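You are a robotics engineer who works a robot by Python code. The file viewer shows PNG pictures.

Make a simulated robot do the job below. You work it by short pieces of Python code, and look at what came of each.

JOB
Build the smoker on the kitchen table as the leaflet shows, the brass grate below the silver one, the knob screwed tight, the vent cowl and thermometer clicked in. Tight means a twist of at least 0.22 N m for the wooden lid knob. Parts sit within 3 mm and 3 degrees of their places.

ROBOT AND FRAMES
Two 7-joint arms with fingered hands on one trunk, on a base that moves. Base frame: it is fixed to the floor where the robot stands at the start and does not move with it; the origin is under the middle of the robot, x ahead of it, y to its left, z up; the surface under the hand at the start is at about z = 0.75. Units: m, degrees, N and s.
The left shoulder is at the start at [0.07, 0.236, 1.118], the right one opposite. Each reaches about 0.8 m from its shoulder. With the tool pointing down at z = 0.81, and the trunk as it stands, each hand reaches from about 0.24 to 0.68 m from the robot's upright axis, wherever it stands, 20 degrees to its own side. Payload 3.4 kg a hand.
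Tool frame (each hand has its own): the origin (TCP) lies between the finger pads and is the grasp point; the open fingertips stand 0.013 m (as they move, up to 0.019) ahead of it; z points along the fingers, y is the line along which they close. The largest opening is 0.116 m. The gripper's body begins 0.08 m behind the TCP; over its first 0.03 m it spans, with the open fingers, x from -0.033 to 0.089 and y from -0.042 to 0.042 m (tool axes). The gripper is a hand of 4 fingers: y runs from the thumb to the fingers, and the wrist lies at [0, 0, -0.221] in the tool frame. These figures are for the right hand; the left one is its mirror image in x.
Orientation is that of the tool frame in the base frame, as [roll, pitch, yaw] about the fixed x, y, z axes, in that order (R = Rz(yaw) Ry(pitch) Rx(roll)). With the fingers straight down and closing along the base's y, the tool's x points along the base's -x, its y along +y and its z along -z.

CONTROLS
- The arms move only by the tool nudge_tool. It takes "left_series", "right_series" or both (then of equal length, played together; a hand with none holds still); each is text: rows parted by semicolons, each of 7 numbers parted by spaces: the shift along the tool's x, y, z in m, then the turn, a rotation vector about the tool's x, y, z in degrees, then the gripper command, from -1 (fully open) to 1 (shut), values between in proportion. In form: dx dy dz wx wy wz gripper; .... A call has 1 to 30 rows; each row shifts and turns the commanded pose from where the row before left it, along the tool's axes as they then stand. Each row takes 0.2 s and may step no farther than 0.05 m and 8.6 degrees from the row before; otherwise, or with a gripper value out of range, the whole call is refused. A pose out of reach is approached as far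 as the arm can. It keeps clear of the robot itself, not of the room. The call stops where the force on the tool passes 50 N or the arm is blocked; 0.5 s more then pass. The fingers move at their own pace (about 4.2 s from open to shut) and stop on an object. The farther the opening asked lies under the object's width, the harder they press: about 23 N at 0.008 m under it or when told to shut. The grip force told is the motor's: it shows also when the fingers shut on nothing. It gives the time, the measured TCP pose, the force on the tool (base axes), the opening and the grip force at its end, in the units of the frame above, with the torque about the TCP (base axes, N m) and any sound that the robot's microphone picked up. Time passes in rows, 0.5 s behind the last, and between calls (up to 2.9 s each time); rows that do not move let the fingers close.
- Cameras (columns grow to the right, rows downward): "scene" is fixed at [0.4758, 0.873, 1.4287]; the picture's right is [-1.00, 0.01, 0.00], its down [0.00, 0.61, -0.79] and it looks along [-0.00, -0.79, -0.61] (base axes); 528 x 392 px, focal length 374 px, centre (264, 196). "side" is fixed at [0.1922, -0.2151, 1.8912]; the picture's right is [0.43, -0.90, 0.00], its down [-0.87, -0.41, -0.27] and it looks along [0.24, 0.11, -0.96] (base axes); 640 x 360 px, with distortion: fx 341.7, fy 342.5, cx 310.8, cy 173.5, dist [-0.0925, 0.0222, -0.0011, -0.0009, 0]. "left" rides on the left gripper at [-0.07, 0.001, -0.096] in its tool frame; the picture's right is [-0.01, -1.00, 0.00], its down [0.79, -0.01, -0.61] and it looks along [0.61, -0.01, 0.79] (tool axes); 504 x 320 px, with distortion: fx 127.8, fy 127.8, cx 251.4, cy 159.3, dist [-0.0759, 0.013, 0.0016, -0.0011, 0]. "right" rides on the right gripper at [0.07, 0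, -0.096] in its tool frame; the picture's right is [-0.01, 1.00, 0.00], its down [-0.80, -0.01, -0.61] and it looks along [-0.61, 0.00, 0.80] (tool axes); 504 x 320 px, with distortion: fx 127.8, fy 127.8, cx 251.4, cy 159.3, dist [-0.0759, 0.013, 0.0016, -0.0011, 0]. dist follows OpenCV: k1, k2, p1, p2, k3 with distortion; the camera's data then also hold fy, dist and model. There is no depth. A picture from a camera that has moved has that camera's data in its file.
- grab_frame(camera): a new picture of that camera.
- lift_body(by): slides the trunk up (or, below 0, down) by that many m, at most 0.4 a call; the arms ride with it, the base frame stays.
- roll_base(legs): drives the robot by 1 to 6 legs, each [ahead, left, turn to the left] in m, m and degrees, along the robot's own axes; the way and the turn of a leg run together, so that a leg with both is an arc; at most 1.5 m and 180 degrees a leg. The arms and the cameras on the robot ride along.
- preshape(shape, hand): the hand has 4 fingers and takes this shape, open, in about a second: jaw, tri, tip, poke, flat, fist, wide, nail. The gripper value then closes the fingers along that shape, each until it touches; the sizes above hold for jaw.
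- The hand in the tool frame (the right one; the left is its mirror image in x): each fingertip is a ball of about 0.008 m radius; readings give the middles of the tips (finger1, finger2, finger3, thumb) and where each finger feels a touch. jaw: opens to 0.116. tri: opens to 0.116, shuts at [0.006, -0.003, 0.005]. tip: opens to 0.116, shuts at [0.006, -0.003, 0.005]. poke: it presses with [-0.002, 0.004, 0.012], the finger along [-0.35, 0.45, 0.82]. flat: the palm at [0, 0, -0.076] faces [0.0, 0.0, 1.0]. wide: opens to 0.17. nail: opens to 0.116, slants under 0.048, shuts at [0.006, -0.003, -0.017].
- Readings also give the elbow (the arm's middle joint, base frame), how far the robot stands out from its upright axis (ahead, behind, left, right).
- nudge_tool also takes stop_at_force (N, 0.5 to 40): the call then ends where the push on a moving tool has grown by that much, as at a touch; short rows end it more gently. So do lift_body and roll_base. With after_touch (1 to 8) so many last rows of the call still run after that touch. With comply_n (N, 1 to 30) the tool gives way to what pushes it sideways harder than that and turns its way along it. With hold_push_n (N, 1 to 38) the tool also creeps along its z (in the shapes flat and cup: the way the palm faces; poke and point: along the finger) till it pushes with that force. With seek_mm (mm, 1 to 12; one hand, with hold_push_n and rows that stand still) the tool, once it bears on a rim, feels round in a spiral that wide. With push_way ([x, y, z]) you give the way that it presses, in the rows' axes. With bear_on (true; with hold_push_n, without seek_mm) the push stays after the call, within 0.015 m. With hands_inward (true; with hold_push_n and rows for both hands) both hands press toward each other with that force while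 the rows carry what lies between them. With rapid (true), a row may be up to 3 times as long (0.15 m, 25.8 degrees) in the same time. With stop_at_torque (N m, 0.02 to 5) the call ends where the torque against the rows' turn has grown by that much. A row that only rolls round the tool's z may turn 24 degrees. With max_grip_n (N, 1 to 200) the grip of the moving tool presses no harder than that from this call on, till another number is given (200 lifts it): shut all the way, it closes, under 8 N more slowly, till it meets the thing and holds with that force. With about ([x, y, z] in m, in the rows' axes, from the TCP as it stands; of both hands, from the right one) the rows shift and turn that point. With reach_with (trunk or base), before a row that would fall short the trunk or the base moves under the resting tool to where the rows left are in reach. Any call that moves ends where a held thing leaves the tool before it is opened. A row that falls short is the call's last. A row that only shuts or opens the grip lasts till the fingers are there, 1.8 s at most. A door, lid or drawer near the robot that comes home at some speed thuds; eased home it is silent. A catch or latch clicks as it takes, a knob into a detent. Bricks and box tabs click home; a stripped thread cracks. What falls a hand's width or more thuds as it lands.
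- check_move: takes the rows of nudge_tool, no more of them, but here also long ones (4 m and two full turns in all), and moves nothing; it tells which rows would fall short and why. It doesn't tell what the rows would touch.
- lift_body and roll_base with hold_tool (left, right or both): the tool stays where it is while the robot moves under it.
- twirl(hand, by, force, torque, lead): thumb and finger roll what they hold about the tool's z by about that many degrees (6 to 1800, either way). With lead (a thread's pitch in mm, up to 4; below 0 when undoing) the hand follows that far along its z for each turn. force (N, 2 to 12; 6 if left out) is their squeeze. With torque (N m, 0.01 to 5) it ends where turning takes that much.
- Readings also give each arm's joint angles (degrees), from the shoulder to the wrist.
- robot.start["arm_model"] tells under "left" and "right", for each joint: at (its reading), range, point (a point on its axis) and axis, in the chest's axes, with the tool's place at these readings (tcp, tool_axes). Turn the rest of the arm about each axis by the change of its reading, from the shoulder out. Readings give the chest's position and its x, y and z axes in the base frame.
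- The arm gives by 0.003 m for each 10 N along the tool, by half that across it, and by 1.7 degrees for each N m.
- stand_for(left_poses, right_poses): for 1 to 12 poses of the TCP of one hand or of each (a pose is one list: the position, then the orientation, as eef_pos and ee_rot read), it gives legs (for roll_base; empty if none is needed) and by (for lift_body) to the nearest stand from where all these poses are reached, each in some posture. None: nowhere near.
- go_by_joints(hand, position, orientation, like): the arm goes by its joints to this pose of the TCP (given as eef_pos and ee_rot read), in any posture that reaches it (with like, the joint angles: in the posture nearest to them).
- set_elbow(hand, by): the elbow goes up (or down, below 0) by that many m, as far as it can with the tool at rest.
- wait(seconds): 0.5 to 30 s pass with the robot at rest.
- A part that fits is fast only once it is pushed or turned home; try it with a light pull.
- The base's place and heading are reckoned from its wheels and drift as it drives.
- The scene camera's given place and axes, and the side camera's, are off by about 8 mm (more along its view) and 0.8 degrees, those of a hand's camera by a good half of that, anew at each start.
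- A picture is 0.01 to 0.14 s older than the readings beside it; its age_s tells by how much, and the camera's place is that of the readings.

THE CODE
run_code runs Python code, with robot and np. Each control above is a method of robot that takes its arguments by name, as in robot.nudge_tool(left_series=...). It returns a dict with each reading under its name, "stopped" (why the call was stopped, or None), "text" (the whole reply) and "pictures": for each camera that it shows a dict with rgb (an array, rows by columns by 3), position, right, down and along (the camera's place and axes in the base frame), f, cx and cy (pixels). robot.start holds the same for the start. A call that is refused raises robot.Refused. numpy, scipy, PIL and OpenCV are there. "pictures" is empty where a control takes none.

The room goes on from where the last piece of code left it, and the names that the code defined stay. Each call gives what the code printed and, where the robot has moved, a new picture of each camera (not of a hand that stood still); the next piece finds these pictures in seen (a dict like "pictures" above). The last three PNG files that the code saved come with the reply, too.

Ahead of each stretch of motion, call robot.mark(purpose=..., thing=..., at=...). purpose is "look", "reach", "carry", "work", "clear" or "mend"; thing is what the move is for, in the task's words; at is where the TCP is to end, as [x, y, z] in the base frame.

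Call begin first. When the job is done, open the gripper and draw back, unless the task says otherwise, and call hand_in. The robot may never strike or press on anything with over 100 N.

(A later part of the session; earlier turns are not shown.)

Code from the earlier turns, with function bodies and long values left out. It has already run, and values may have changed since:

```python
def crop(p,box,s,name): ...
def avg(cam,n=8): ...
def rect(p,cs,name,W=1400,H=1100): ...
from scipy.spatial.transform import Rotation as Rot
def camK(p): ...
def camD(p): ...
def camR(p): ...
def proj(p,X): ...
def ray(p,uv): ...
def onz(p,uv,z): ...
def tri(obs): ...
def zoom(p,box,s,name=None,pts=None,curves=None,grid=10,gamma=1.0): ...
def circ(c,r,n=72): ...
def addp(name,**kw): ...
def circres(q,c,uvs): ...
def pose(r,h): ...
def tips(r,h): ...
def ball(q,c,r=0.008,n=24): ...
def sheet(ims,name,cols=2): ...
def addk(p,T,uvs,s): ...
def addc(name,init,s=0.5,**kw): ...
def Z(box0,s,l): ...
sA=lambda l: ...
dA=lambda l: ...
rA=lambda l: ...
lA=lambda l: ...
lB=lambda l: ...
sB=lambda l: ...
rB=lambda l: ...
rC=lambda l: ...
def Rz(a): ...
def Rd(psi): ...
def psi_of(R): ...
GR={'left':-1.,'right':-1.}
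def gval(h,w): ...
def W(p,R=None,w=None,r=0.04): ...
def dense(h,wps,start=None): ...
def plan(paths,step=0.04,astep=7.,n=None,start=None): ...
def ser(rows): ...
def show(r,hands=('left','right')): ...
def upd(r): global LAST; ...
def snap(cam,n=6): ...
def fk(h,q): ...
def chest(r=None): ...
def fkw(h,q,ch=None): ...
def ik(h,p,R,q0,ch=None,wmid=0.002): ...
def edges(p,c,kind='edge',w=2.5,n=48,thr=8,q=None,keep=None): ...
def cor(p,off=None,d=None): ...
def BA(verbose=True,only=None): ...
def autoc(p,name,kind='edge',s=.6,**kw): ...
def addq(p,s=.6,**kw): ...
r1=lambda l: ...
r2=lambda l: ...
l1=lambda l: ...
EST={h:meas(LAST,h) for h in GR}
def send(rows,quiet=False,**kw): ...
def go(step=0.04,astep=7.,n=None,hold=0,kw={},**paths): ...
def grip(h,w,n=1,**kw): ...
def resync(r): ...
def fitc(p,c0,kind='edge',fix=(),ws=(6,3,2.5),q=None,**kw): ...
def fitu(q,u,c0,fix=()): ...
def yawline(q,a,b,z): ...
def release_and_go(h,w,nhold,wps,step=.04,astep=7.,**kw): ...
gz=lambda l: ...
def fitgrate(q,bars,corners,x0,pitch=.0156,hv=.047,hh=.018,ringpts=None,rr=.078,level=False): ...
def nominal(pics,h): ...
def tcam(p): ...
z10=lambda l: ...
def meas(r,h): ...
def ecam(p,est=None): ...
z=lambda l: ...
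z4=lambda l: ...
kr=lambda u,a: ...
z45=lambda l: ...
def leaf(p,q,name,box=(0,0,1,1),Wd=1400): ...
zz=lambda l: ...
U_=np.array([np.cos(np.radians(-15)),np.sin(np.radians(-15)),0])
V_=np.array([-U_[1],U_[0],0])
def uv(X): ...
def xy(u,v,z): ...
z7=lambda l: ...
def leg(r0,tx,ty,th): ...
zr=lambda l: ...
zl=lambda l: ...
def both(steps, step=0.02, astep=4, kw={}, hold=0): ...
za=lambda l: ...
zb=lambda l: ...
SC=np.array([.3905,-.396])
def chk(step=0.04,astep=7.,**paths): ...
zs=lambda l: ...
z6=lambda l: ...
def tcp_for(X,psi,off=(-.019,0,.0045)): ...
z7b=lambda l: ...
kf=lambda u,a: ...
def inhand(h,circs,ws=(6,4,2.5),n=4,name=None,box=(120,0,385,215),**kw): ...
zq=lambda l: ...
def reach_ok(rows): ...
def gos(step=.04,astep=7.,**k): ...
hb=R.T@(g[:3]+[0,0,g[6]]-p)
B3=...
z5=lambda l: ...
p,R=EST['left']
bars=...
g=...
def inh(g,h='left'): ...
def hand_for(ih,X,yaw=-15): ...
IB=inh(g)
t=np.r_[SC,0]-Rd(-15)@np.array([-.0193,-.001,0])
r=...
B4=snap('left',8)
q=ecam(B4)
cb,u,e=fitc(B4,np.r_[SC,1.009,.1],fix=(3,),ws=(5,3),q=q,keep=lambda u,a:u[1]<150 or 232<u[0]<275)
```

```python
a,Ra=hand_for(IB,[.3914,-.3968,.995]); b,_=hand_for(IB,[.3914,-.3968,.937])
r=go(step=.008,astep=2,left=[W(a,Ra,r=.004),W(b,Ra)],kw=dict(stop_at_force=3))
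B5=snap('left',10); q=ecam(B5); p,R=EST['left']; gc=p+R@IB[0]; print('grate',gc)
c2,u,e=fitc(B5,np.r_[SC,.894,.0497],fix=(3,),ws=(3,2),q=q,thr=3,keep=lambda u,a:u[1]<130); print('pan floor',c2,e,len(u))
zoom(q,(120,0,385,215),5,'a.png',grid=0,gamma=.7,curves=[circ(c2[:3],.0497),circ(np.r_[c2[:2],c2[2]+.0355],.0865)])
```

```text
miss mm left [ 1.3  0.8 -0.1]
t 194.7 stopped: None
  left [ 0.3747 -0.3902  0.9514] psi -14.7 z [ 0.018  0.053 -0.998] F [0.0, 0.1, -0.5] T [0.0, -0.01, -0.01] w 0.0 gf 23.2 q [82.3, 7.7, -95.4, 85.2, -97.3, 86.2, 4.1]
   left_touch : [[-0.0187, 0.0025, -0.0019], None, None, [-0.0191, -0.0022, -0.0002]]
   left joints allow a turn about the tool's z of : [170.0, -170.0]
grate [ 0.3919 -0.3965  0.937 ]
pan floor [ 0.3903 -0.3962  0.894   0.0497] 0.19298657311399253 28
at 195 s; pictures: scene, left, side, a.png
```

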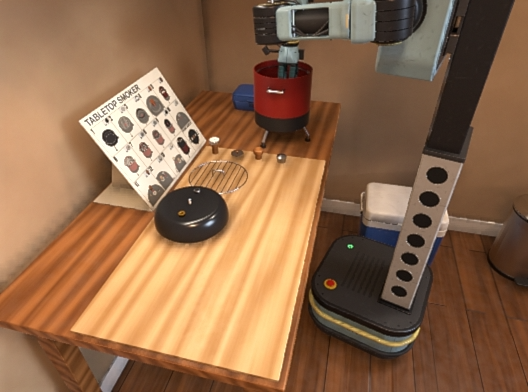

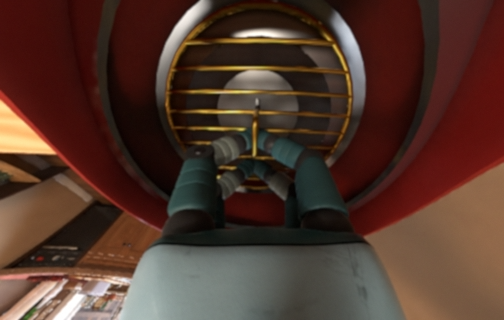

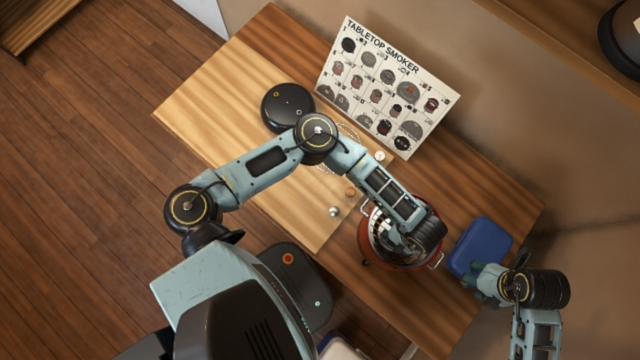

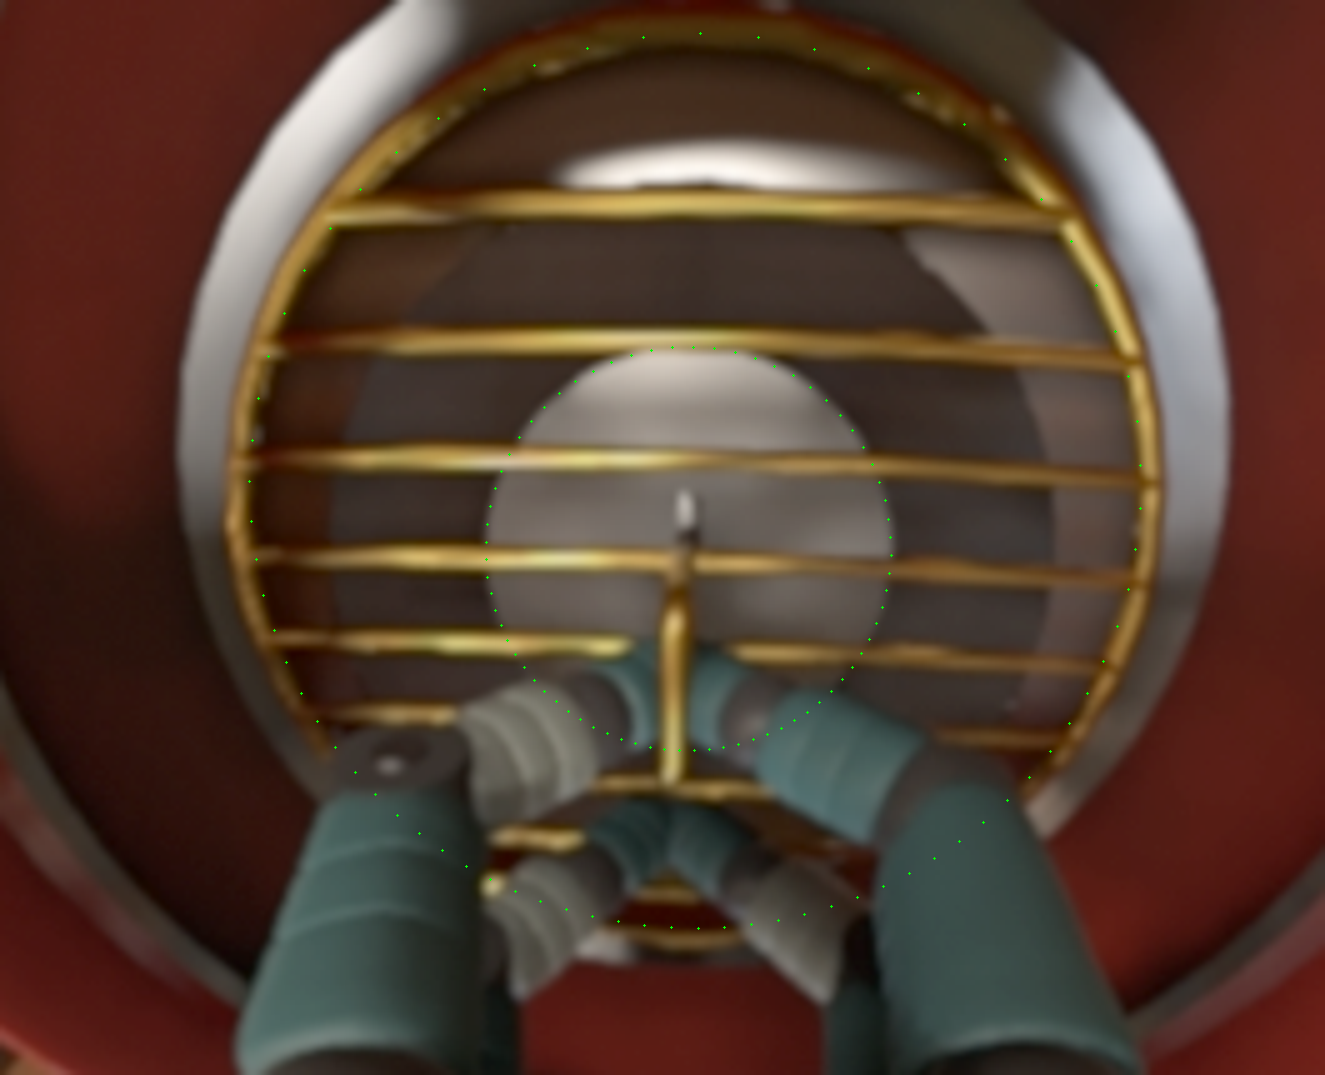

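```python
d=np.array([-.0012,-.0002,0])
r=go(step=.004,hold=1,left=[W(p+d+[0,0,-.003],R,r=.002),W(p+d+[0,0,-.009],R)],kw=dict(stop_at_force=2.5))
p,R=EST['left']
robot.mark(purpose='clear',thing='brass grate',at=[p[0],p[1],1.05])
r=grip('left',.018,1); print(r['left_fingertips'])
B6=snap('left',10); q=ecam(B6); p,R=EST['left']
c2,u,e=fitc(B6,np.r_[SC,.894,.0497],fix=(3,),ws=(3,2),q=q,thr=3,keep=lambda u,a:u[1]<126); print('pan floor',c2,e,len(u))
zoom(q,(120,0,385,215),5,'a.png',grid=0,gamma=.7,curves=[circ(np.r_[c2[:2],c2[2]+.0378],.0833)])
```

```text
miss mm left [ 0.5 -1.3  5. ]
t 196.1 stopped: stopped in row 4 (left hand): the force on the tool changed by as much as was asked; the commanded pose now lies on the row's line, as far along as the tool got
  left [ 0.3734 -0.3918  0.946 ] psi -14.7 z [ 0.018  0.056 -0.998] F [0.4, -0.2, -1.9] T [0.03, 0.0, -0.01] w 0.0 gf 23.3 q [81.9, 7.3, -95.7, 84.8, -97.6, 85.9, 4.1]
   left_touch : [[-0.0184, 0.0011, -0.002], None, None, [-0.0193, -0.0016, -0.0015]]
   left joints allow a turn about the tool's z of : [170.0, -170.0]
   stopped in row 4 (left hand) : the force on the tool changed by as much as was asked; the commanded pose now lies on the row's line, as far along as the tool got
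  miss mm left [-0.4  1.2  2.9]
t 198.3 stopped: None
  left [ 0.3726 -0.3907  0.9492] psi -14.7 z [ 0.02   0.054 -0.998] F [0.1, 3.3, 8.3] T [-0.15, -0.17, 0.05] w 0.0171 gf 0.0 q [82.1, 7.3, -95.5, 84.6, -97.3, 86.1, 4.0]
   left_mean force : [0.1, 1.01, 4.1]
   left_touch : [None, None, None, [-0.0204, -0.0147, 0.0124]]
   right_mean force : [0.19, -0.07, -0.13]
   left joints allow a turn about the tool's z of : [170.0, -170.0]
[[-0.0194, 0.0195, 0.0047], [0.0187, 0.0157, 0.0041], [0.0185, -0.0174, 0.0054], [-0.0189, -0.0124, 0.0042]]
pan floor [ 0.3907 -0.3971  0.8924  0.0497] 0.1051265571149827 22
at 198 s; pictures: scene, left, side, a.png
```

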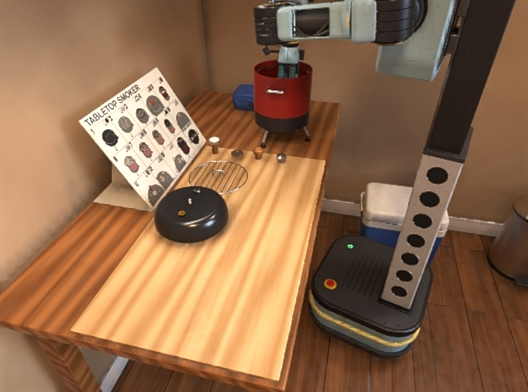

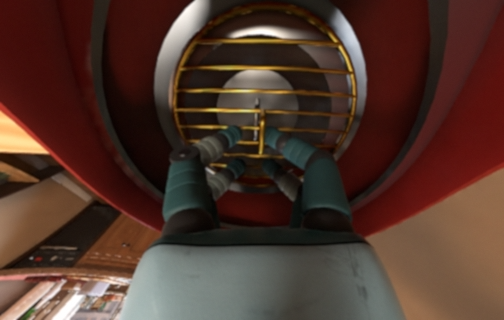

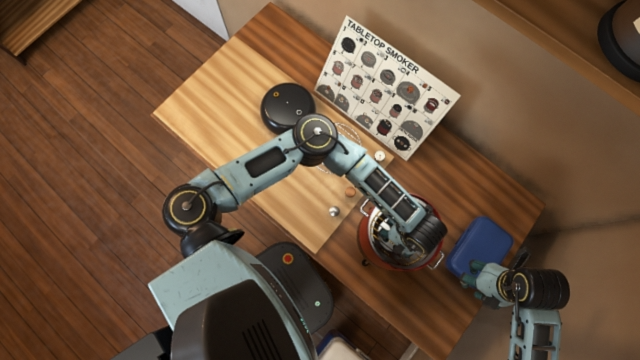

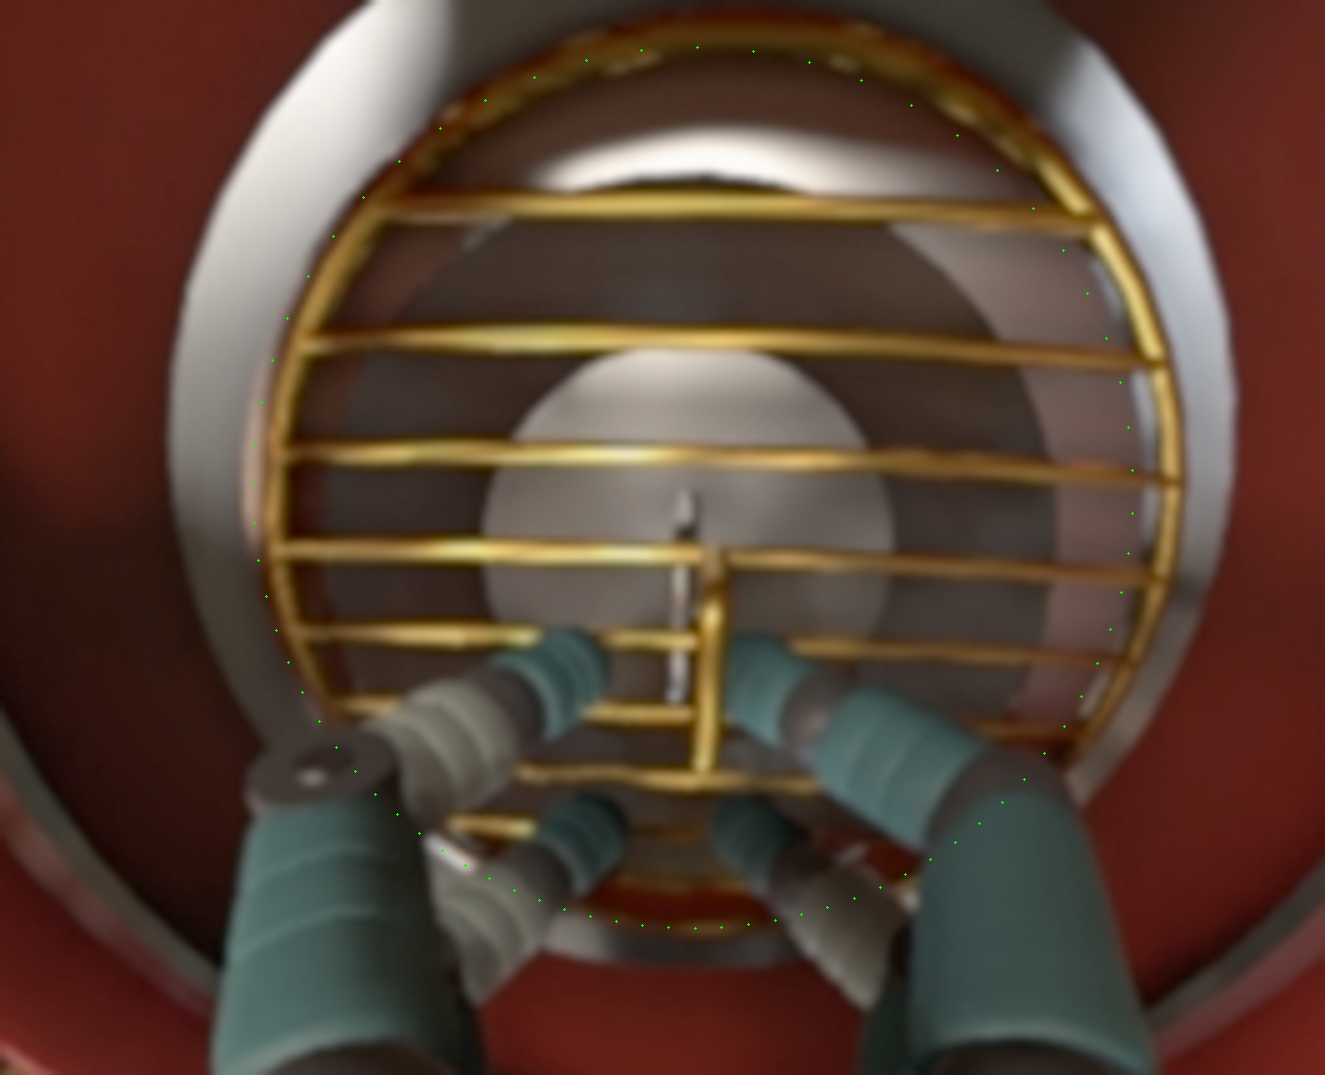

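```python
bars={4:[(385,211),(1080,220)],3:[(310,343),(1140,363)],2:[(292,454),(1158,480)],1:[(290,549),(1148,578)],0:[(310,631),(1120,663)],-1:[(345,704),(1080,732)],-2:[(525,772),(805,783)],-3:[(460,824),(670,833)]}
g=fitgrate(q,{k:z5(v) for k,v in bars.items()},dict(zip([(1,0),(-1,0)],z5([(711,605),(705,769)]))),[.39,-.40,.933,0,0,-15],ringpts=z5([(275,490),(1173,490),(735,34),(700,930),(374,209),(1094,219),(301,342),(1155,363),(333,704),(1092,732),(905,890)]),rr=.0833,pitch=.01666,hh=.0212)
cc=fitu(q,z5([(166,430),(1238,410),(372,0),(1090,50),(235,170),(1195,210),(660,966),(250,720),(1140,730),(560,953)]),np.r_[SC,.944,.0955],fix=(3,))
d=np.r_[(c2[:2]+cc[:2])/2-g[:2],0]; print(d)
robot.mark(purpose='mend',thing='brass grate back to the centre',at=(p+d).round(3).tolist())
rows=np.tile(np.r_[R.T@(d+[0,0,-.001])/5,0,0,0,GR['left']],(5,1))
r=send({'left':rows}); print(r['left_fingertips'])
B7=snap('left',10); q=ecam(B7); p,R=EST['left']
c2,u,e=fitc(B7,np.r_[SC,.894,.0497],fix=(3,),ws=(3,2),q=q,thr=3,keep=lambda u,a:u[1]<126); print('pan floor',c2,e,len(u))
zoom(q,(120,0,385,215),5,'a.png',grid=0,gamma=.7,curves=[circ(np.r_[c2[:2],c2[2]+.0385],.0833)])
```

```text
grate [  0.3899  -0.4024   0.9313  -0.319   -0.8707 -14.6248   0.0209] rms 0.39
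  fit [ 0.3907 -0.3976  0.9354  0.0955] rms px 0.58
[0.0008 0.0051 0.    ]
  miss mm left [ 1.1 -1.3  4.7]
t 200.0 stopped: None
  left [ 0.3738 -0.3875  0.9515] psi -14.6 z [ 0.02   0.047 -0.999] F [0.5, 1.0, 12.7] T [-0.33, -0.22, 0.05] w 0.0184 gf 0.1 q [82.3, 8.7, -95.4, 86.5, -97.6, 85.9, 4.5]
   left_touch : [None, None, None, [-0.0199, -0.0212, 0.0134]]
   left joints allow a turn about the tool's z of : [170.0, -170.0]
[[-0.0194, 0.0184, 0.0051], [0.0187, 0.0157, 0.0041], [0.0188, -0.0172, 0.0046], [-0.0177, -0.02, 0.0044]]
pan floor [ 0.3913 -0.3969  0.8946  0.0497] 0.19204225570833078 24
at 200 s; pictures: scene, left, side, a.png
```

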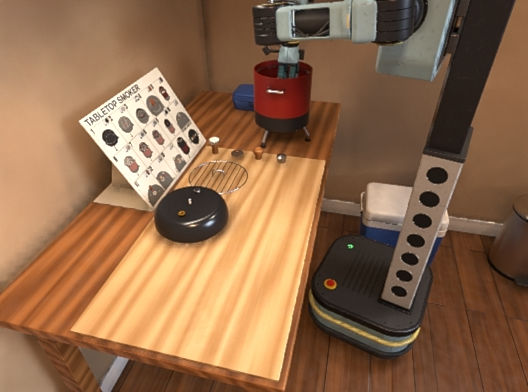

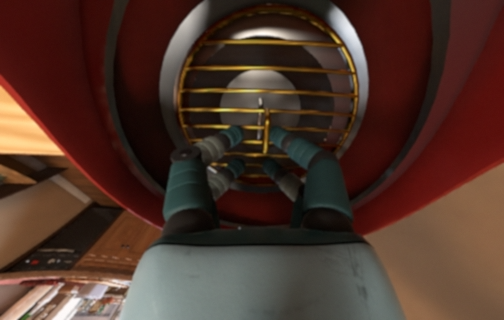

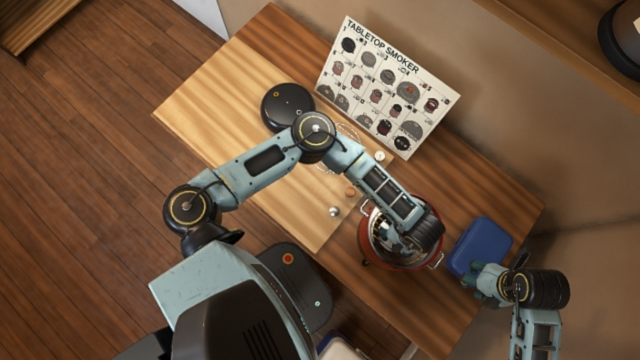

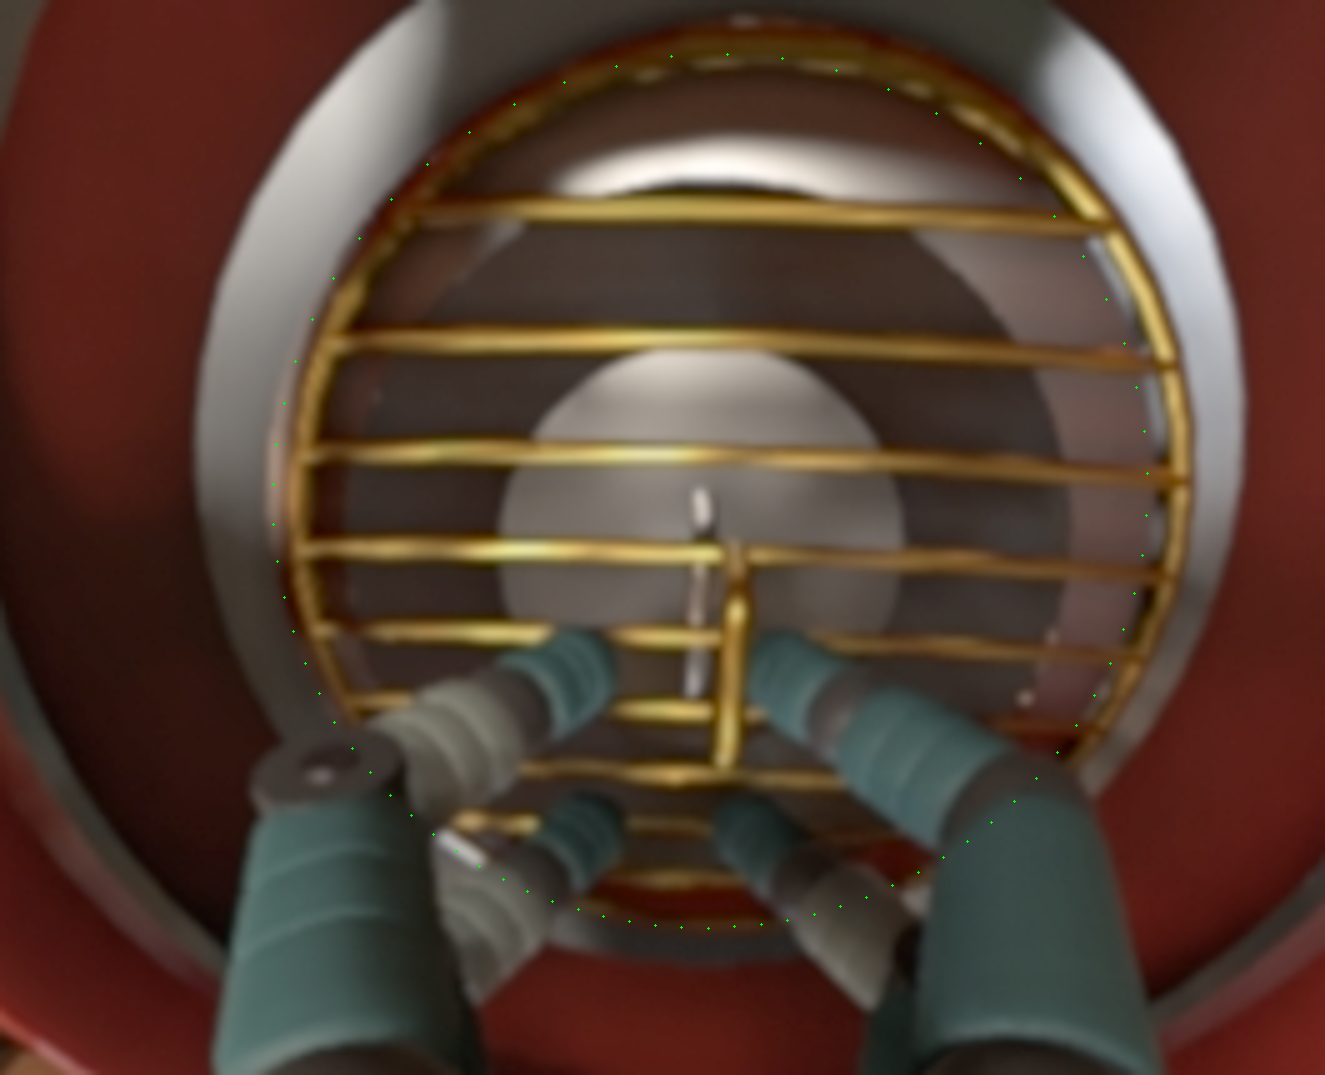

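```python
rows=np.tile(np.r_[R.T@np.array([0,0,.0115])/4,0,0,0,GR['left']],(4,1))
r=send({'left':rows}); print(r['left_fingertips']); EST['left']=meas(r,'left')
def autograte(pic,q,g0,rr,kind='yellow',level=True,hh=.021):
    # ring by ridge, then yaw from the bars
    kg=lambda u,a:u[1]<135 or 240<u[0]<268
    c,u,e=fitc(pic,np.r_[g0[:3],rr],kind,fix=(2,3),ws=(5,3,2.5),q=q,keep=kg,thr=2); return c,e,len(u)
def brass_off():
    global B8,q,p,R
    B8=snap('left',10); q=ecam(B8); p,R=EST['left']
    c2,u,e=fitc(B8,np.r_[SC,.894,.0497],fix=(3,),ws=(3,2),q=q,thr=3,keep=lambda u,a:u[1]<124); print('pan floor',c2,e,len(u))
    c,e,n=autograte(B8,q,np.r_[c2[0],c2[1]-.003,c2[2]+.038],.0833); print(c,e,n,'offset mm',(c[:2]-c2[:2])*1e3,'bar in tool',R.T@(c[:3]+[0,0,.021]-p))
    zoom(q,(120,0,385,215),5,'a.png',grid=0,gamma=.7,curves=[circ(c[:3],.0833)])
brass_off()
```

```text
miss mm left [-1.5  1.6 -5.8]
t 201.4 stopped: None
  left [ 0.3735 -0.3871  0.9566] psi -14.7 z [ 0.014  0.061 -0.998] F [-0.4, -0.7, 0.3] T [-0.01, 0.0, -0.03] w 0.0194 gf 0.1 q [82.9, 8.6, -94.9, 86.6, -96.5, 87.1, 4.4]
   left_touch : [None, None, None, [-0.0185, -0.0101, 0.0034]]
   left joints allow a turn about the tool's z of : [170.0, -170.0]
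[[-0.0194, 0.0184, 0.0051], [0.0187, 0.0157, 0.0041], [0.0188, -0.0172, 0.0046], [-0.0175, -0.0173, 0.0045]]
pan floor [ 0.3904 -0.3961  0.8934  0.0497] 0.18803293385262965 27
[ 0.3925 -0.3994  0.9314  0.0833] 0.5594789756791738 29 offset mm [ 2.0404 -3.3644] bar in tool [-0.022  -0.0081  0.0045]
at 201 s; pictures: scene, left, side, a.png
```

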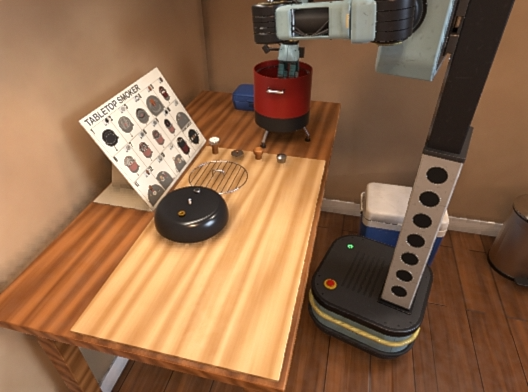

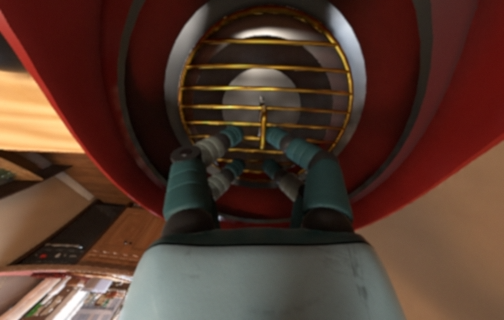

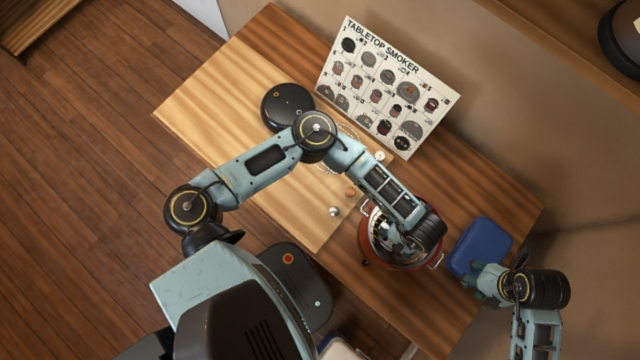

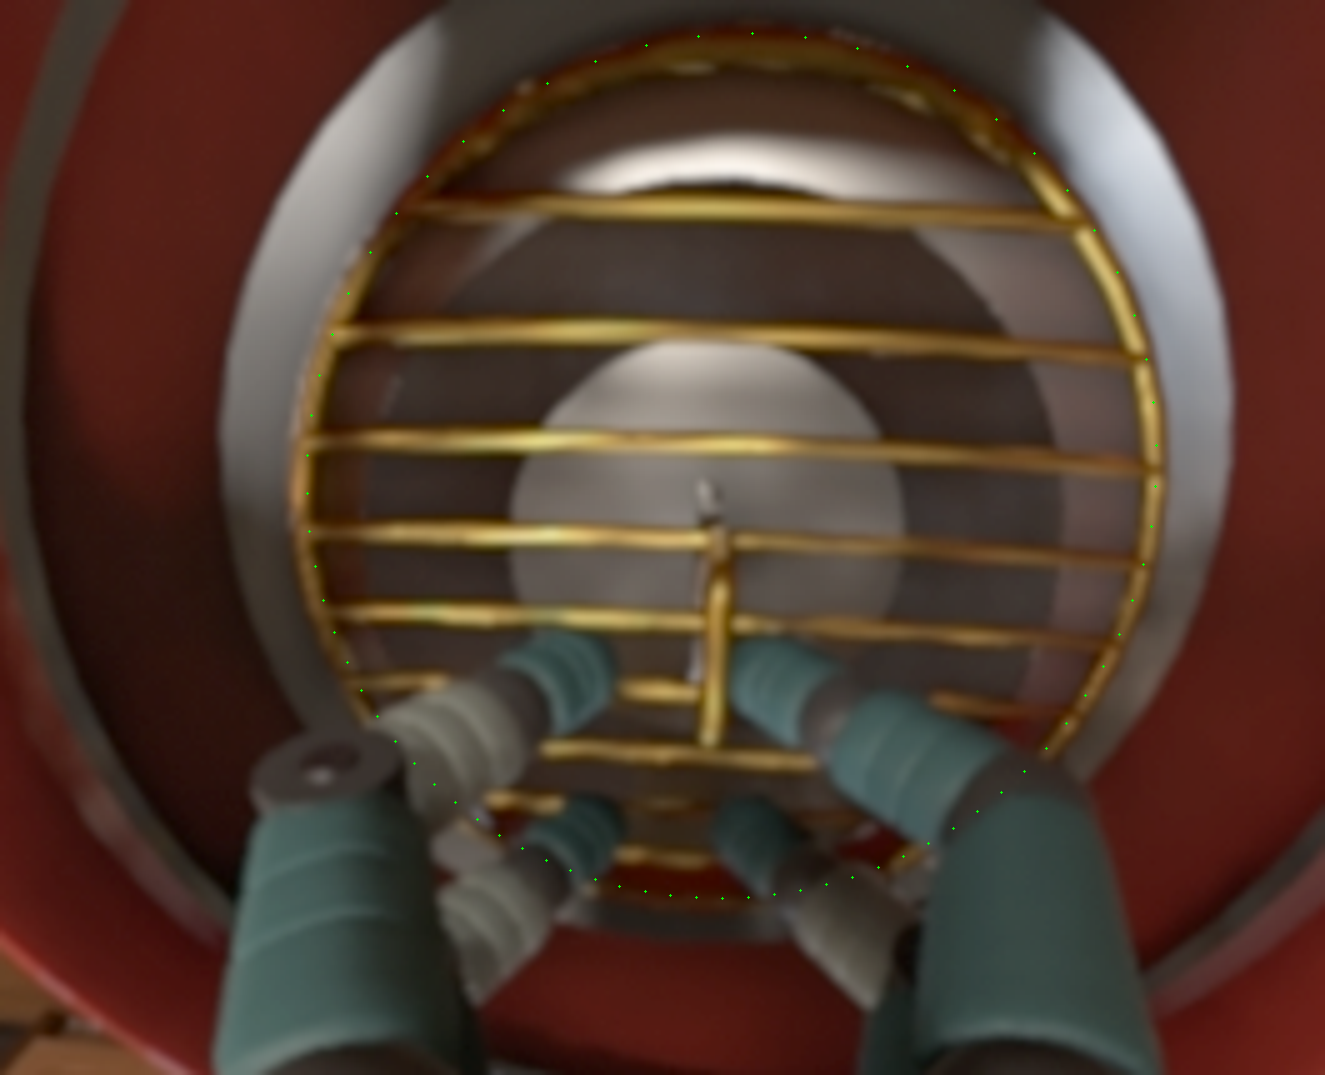

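```python
bars={4:[(420,211),(1065,221)],3:[(340,334),(1125,358)],2:[(320,440),(1140,468)],1:[(318,531),(1130,562)],0:[(335,611),(1105,643)],-1:[(360,682),(1020,708)],-2:[(550,749),(810,763)],-3:[(495,799),(680,807)]}
g=fitgrate(q,{k:z5(v) for k,v in bars.items()},dict(zip([(1,0),(-1,0)],z5([(719,578),(712,738)]))),[.39,-.40,.933,0,0,-15],ringpts=z5([(303,480),(1155,480),(735,52),(715,902),(405,209),(1078,221),(332,333),(1139,358),(350,682),(1112,645),(905,858),(470,828)]),rr=.0833,pitch=.01666,hh=.0212)
cc=fitu(q,z5([(218,430),(1235,410),(445,12),(1045,10),(268,220),(1195,215),(680,940),(305,725),(1130,730),(580,928)]),np.r_[SC,.944,.0955],fix=(3,))
d=np.r_[(np.array([.3904,-.3961])+cc[:2])/2-g[:2],0]; print(d,d@U_,d@V_)
dv=float(d@V_)
if dv>.001:
    r=send({'left':np.tile(np.r_[R.T@(V_*(dv+.0002))/3,0,0,0,GR['left']],(3,1))})
    brass_off()
```

```text
grate [  0.3905  -0.3985   0.9322   0.3455  -1.0067 -14.9743   0.0192] rms 0.38
  fit [ 0.3904 -0.3968  0.9366  0.0955] rms px 0.66
[-0.0001  0.002   0.    ] -0.0006466630486115194 0.0019257726421924677
  miss mm left [ 0.6 -0.2  0.5]
t 202.2 stopped: None
  left [ 0.3738 -0.3844  0.9579] psi -14.7 z [ 0.013  0.058 -0.998] F [0.6, -0.5, -0.2] T [0.01, 0.0, -0.01] w 0.0182 gf 0.0 q [82.9, 9.0, -94.8, 87.0, -96.5, 87.1, 4.5]
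   left_touch : [None, None, None, [-0.0187, -0.0094, 0.0039]]
   left joints allow a turn about the tool's z of : [170.0, -170.0]
pan floor [ 0.3909 -0.3957  0.8927  0.0497] 0.1436420220095131 24
[ 0.3939 -0.3971  0.9307  0.0833] 0.5396330557765527 30 offset mm [ 2.9977 -1.459 ] bar in tool [-0.0226 -0.0077  0.0054]
at 202 s; pictures: scene, side, a.png
```

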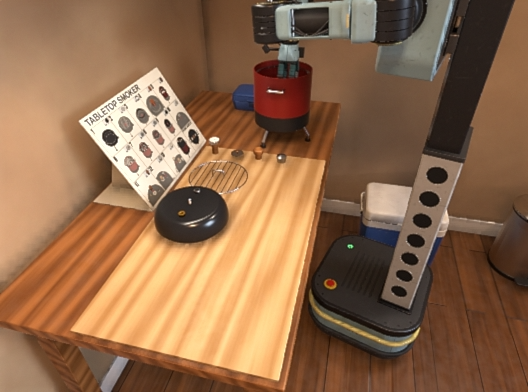

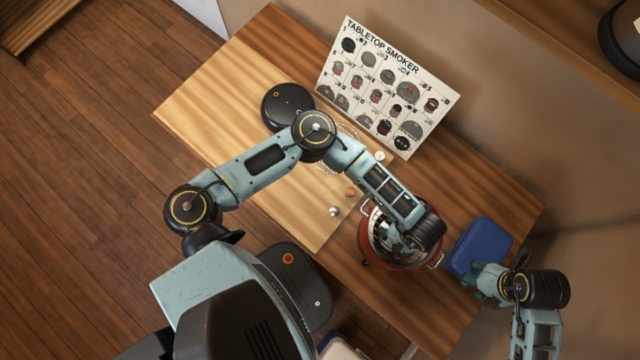

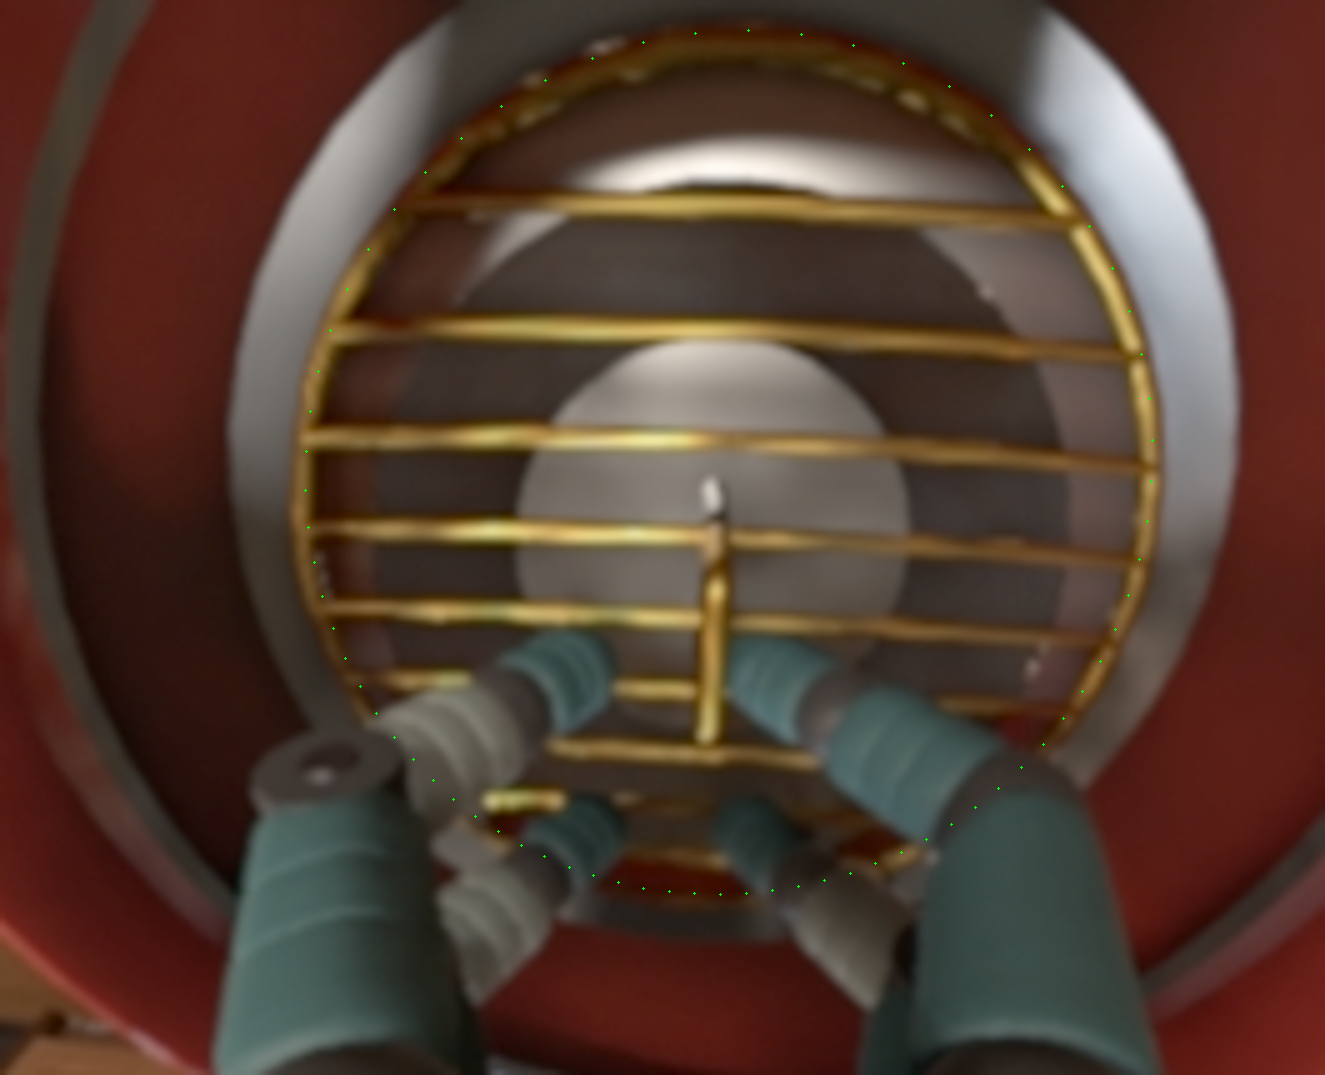

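```python
robot.mark(purpose='clear',thing='brass grate',at=[p[0],p[1],1.05])
r=go(step=.025,left=[W(p-V_*.004+[0,0,.004],None,r=.004),W(p-V_*.005+[0,0,.075],-15,.016)])
B9=snap('left',10); zoom(ecam(B9),(160,10,350,180),7,'b.png',grid=0,gamma=.7); B9q=ecam(B9)
t=tcp_for([.6059,-.122,.782],-15)
robot.mark(purpose='reach',thing='silver grate, by its handle',at=t.round(3).tolist())
p,R=EST['left']
r=gos(step=.04,left=[W(p+[0,.01,.03],-15,r=.02),W([t[0],t[1],1.04],-15,r=.1),W([t[0],t[1],.808],-15)])
V1=snap('left',8); q=ecam(V1); zoom(q,(120,0,385,215),5,'a.png',grid=0)
```

```text
miss mm left [-1.2  0.8  0.2]
t 203.8 stopped: None
  left [ 0.3716 -0.3885  1.033 ] psi -15.0 z [-0.001 -0.005 -1.   ] F [-0.4, 0.2, 0.4] T [-0.01, 0.0, -0.02] w 0.0168 gf 0.1 q [88.7, 11.7, -88.2, 91.7, -91.4, 91.2, 5.4]
   left joints allow a turn about the tool's z of : [170.0, -170.0]
  miss mm left [ 1.4 -0.8 -1.9]
t 208.3 stopped: None
  left [ 0.589  -0.1168  0.8061] psi -15.0 z [ 0.002 -0.    -1.   ] F [-0.4, 0.2, -0.2] T [0.05, 0.02, 0.0] w 0.0169 gf 0.0 q [65.5, 53.3, -96.2, 83.7, -103.1, 62.8, -40.3]
   left joints allow a turn about the tool's z of : [130.0, -210.0]
at 208 s; pictures: scene, left, side, b.png, a.png
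```

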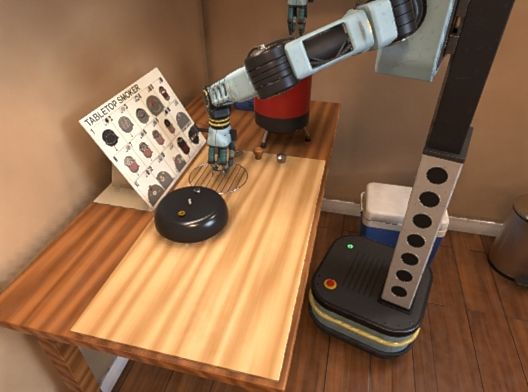

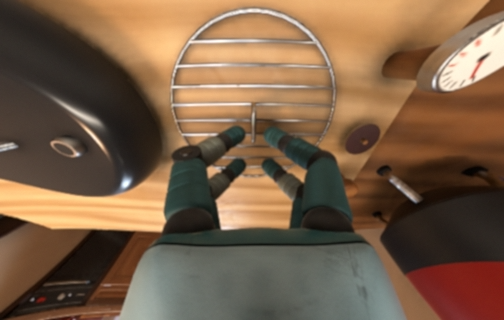

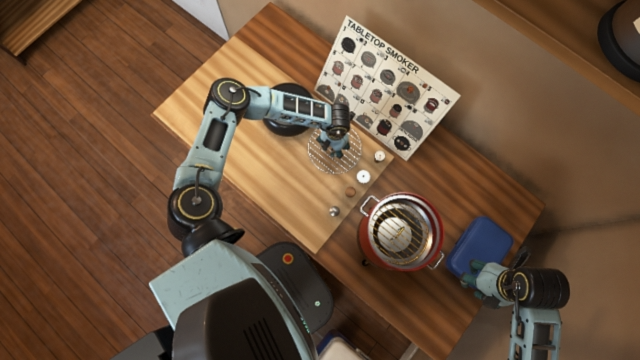

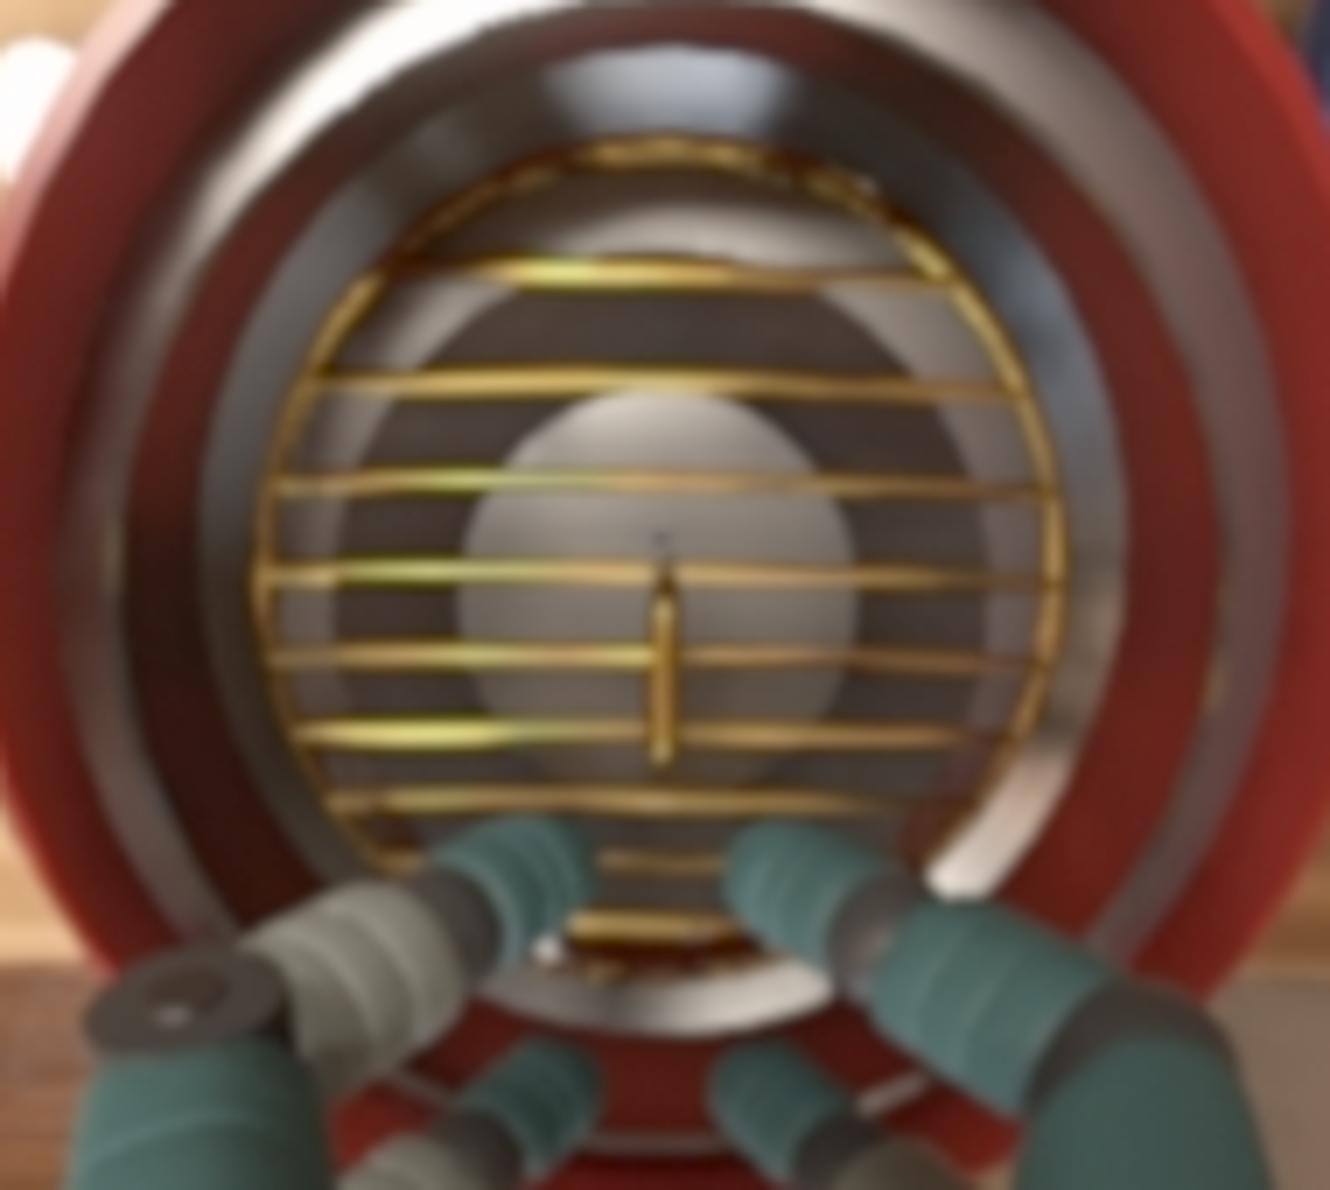

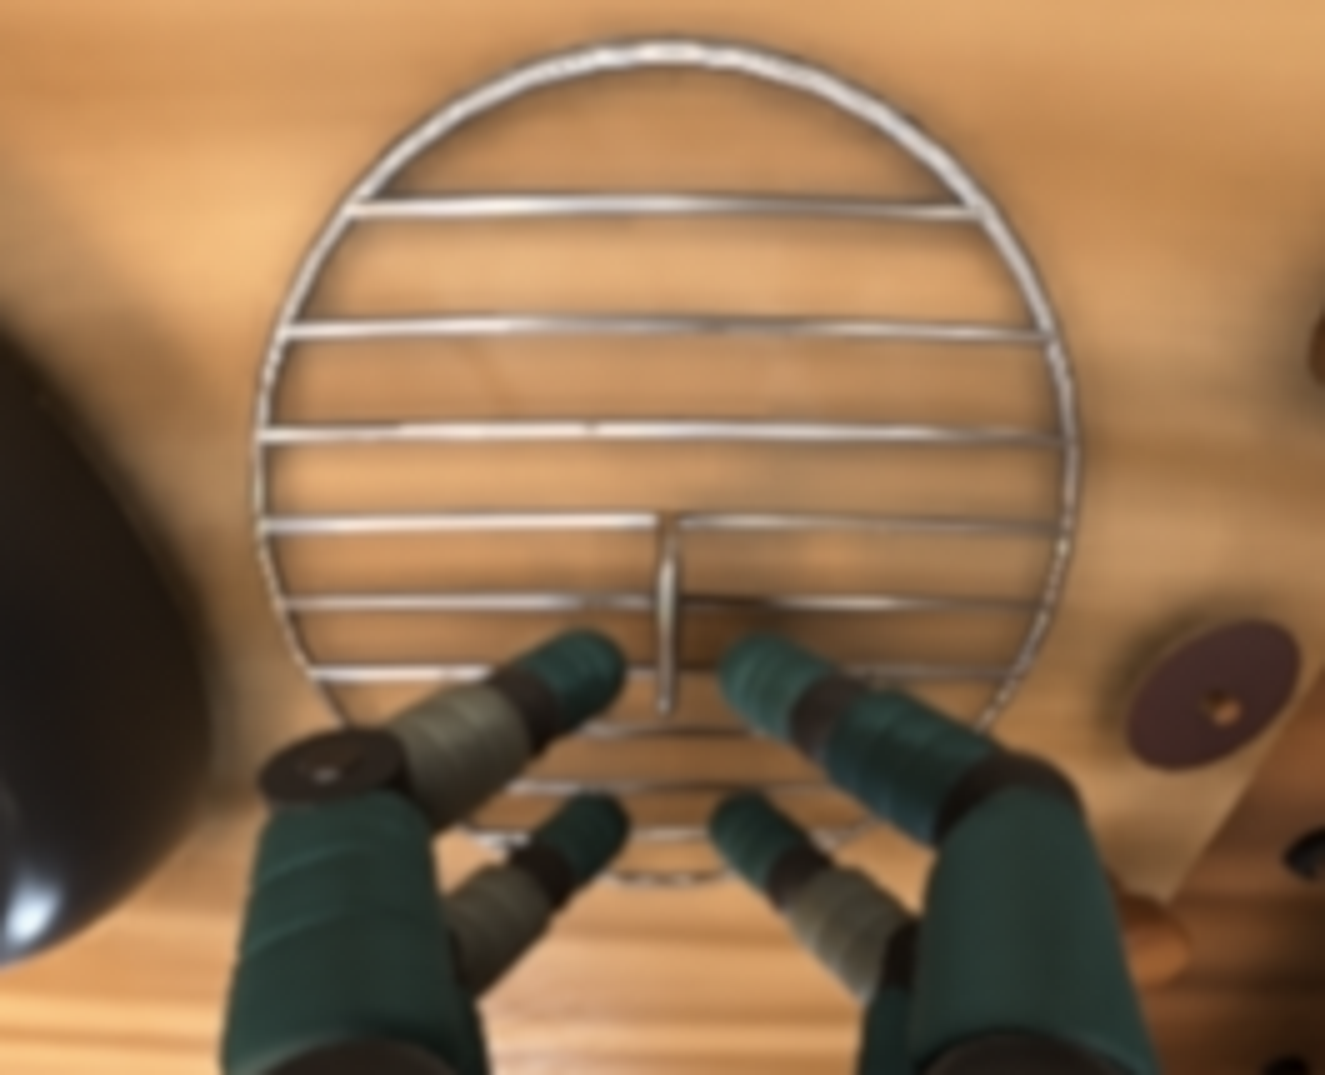

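```python
zb7=lambda l:Z((160,10),7,l)
bars={4:[(420,272),(935,279)],3:[(320,383),(1005,390)],2:[(280,485),(1035,492)],1:[(270,574),(1042,581)],0:[(280,657),(1035,663)],-1:[(305,733),(1000,739)],-2:[(340,800),(900,804)],-3:[(390,860),(720,863)],-4:[(580,922),(730,924)]}
fitgrate(B9q,{k:zb7(v) for k,v in bars.items()},dict(zip([(1,0),(-1,0)],zb7([(664,602),(661,760)]))),[.39,-.40,.933,0,0,-15],ringpts=zb7([(260,570),(1055,570),(665,153),(660,970),(390,268),(945,278),(308,382),(1015,390),(294,733),(1018,740),(372,858)]),rr=.0833,pitch=.01666,hh=.0212)
fitu(B9q,zb7([(198,550),(1130,550),(665,44),(660,1037),(330,200),(1000,205),(335,880),(990,885)]),np.r_[SC,.937,.0955],fix=(3,))
fitu(B9q,zb7([(122,560),(1224,560),(665,1),(660,1134),(270,180),(1070,185),(235,915),(1090,935)]),np.r_[SC,.987,.0878],fix=(3,))
bars={4:[(360,210),(970,214)],3:[(295,331),(1040,337)],2:[(270,436),(1062,441)],1:[(272,526),(1058,530)],0:[(290,604),(1035,606)],-1:[(320,673),(1005,674)],-2:[(580,732),(780,733)],-3:[(520,786),(820,786)],-4:[(480,832),(690,833)]}
g=fitgrate(q,{k:z5(v) for k,v in bars.items()},dict(zip([(1,0),(-1,0)],z5([(668,557),(665,708)]))),[.606,-.122,.76,0,0,-15],ringpts=z5([(259,470),(1073,470),(672,52),(668,879),(350,209),(980,213),(283,331),(1050,337),(310,673),(1018,675),(467,828),(868,826)]),rr=.092,pitch=.0184,hh=.0212,level=True)
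t=tcp_for([g[0],g[1],g[2]+g[6]-.0005],g[5]); print(t)
r=go(step=.012,left=[W(t+[0,0,.01],g[5]),W(t,g[5])])
V2=snap('left',8); q=ecam(V2); zoom(q,(120,0,385,215),5,'a.png',grid=0)
```

```text
grate [  0.393   -0.3959   0.9312   0.3341  -1.6189 -14.9385   0.0205] rms 0.41
  fit [ 0.3924 -0.3968  0.9373  0.0955] rms px 0.54
  fit [ 0.3921 -0.3968  0.9867  0.0878] rms px 0.54
grate [  0.6045  -0.121    0.7609  -0.0022  -0.026  -14.6273   0.0218] rms 0.5
[ 0.5861 -0.1162  0.7867]
  miss mm left [ 0.4 -2.1  1.7]
t 209.6 stopped: None
  left [ 0.5863 -0.1181  0.788 ] psi -14.5 z [-0.    -0.002 -1.   ] F [0.6, -0.7, -0.4] T [0.02, -0.01, 0.0] w 0.0169 gf 0.1 q [63.6, 51.5, -96.6, 80.9, -103.4, 60.7, -40.3]
   left joints allow a turn about the tool's z of : [130.0, -210.0]
at 210 s; pictures: scene, left, side, a.png
```

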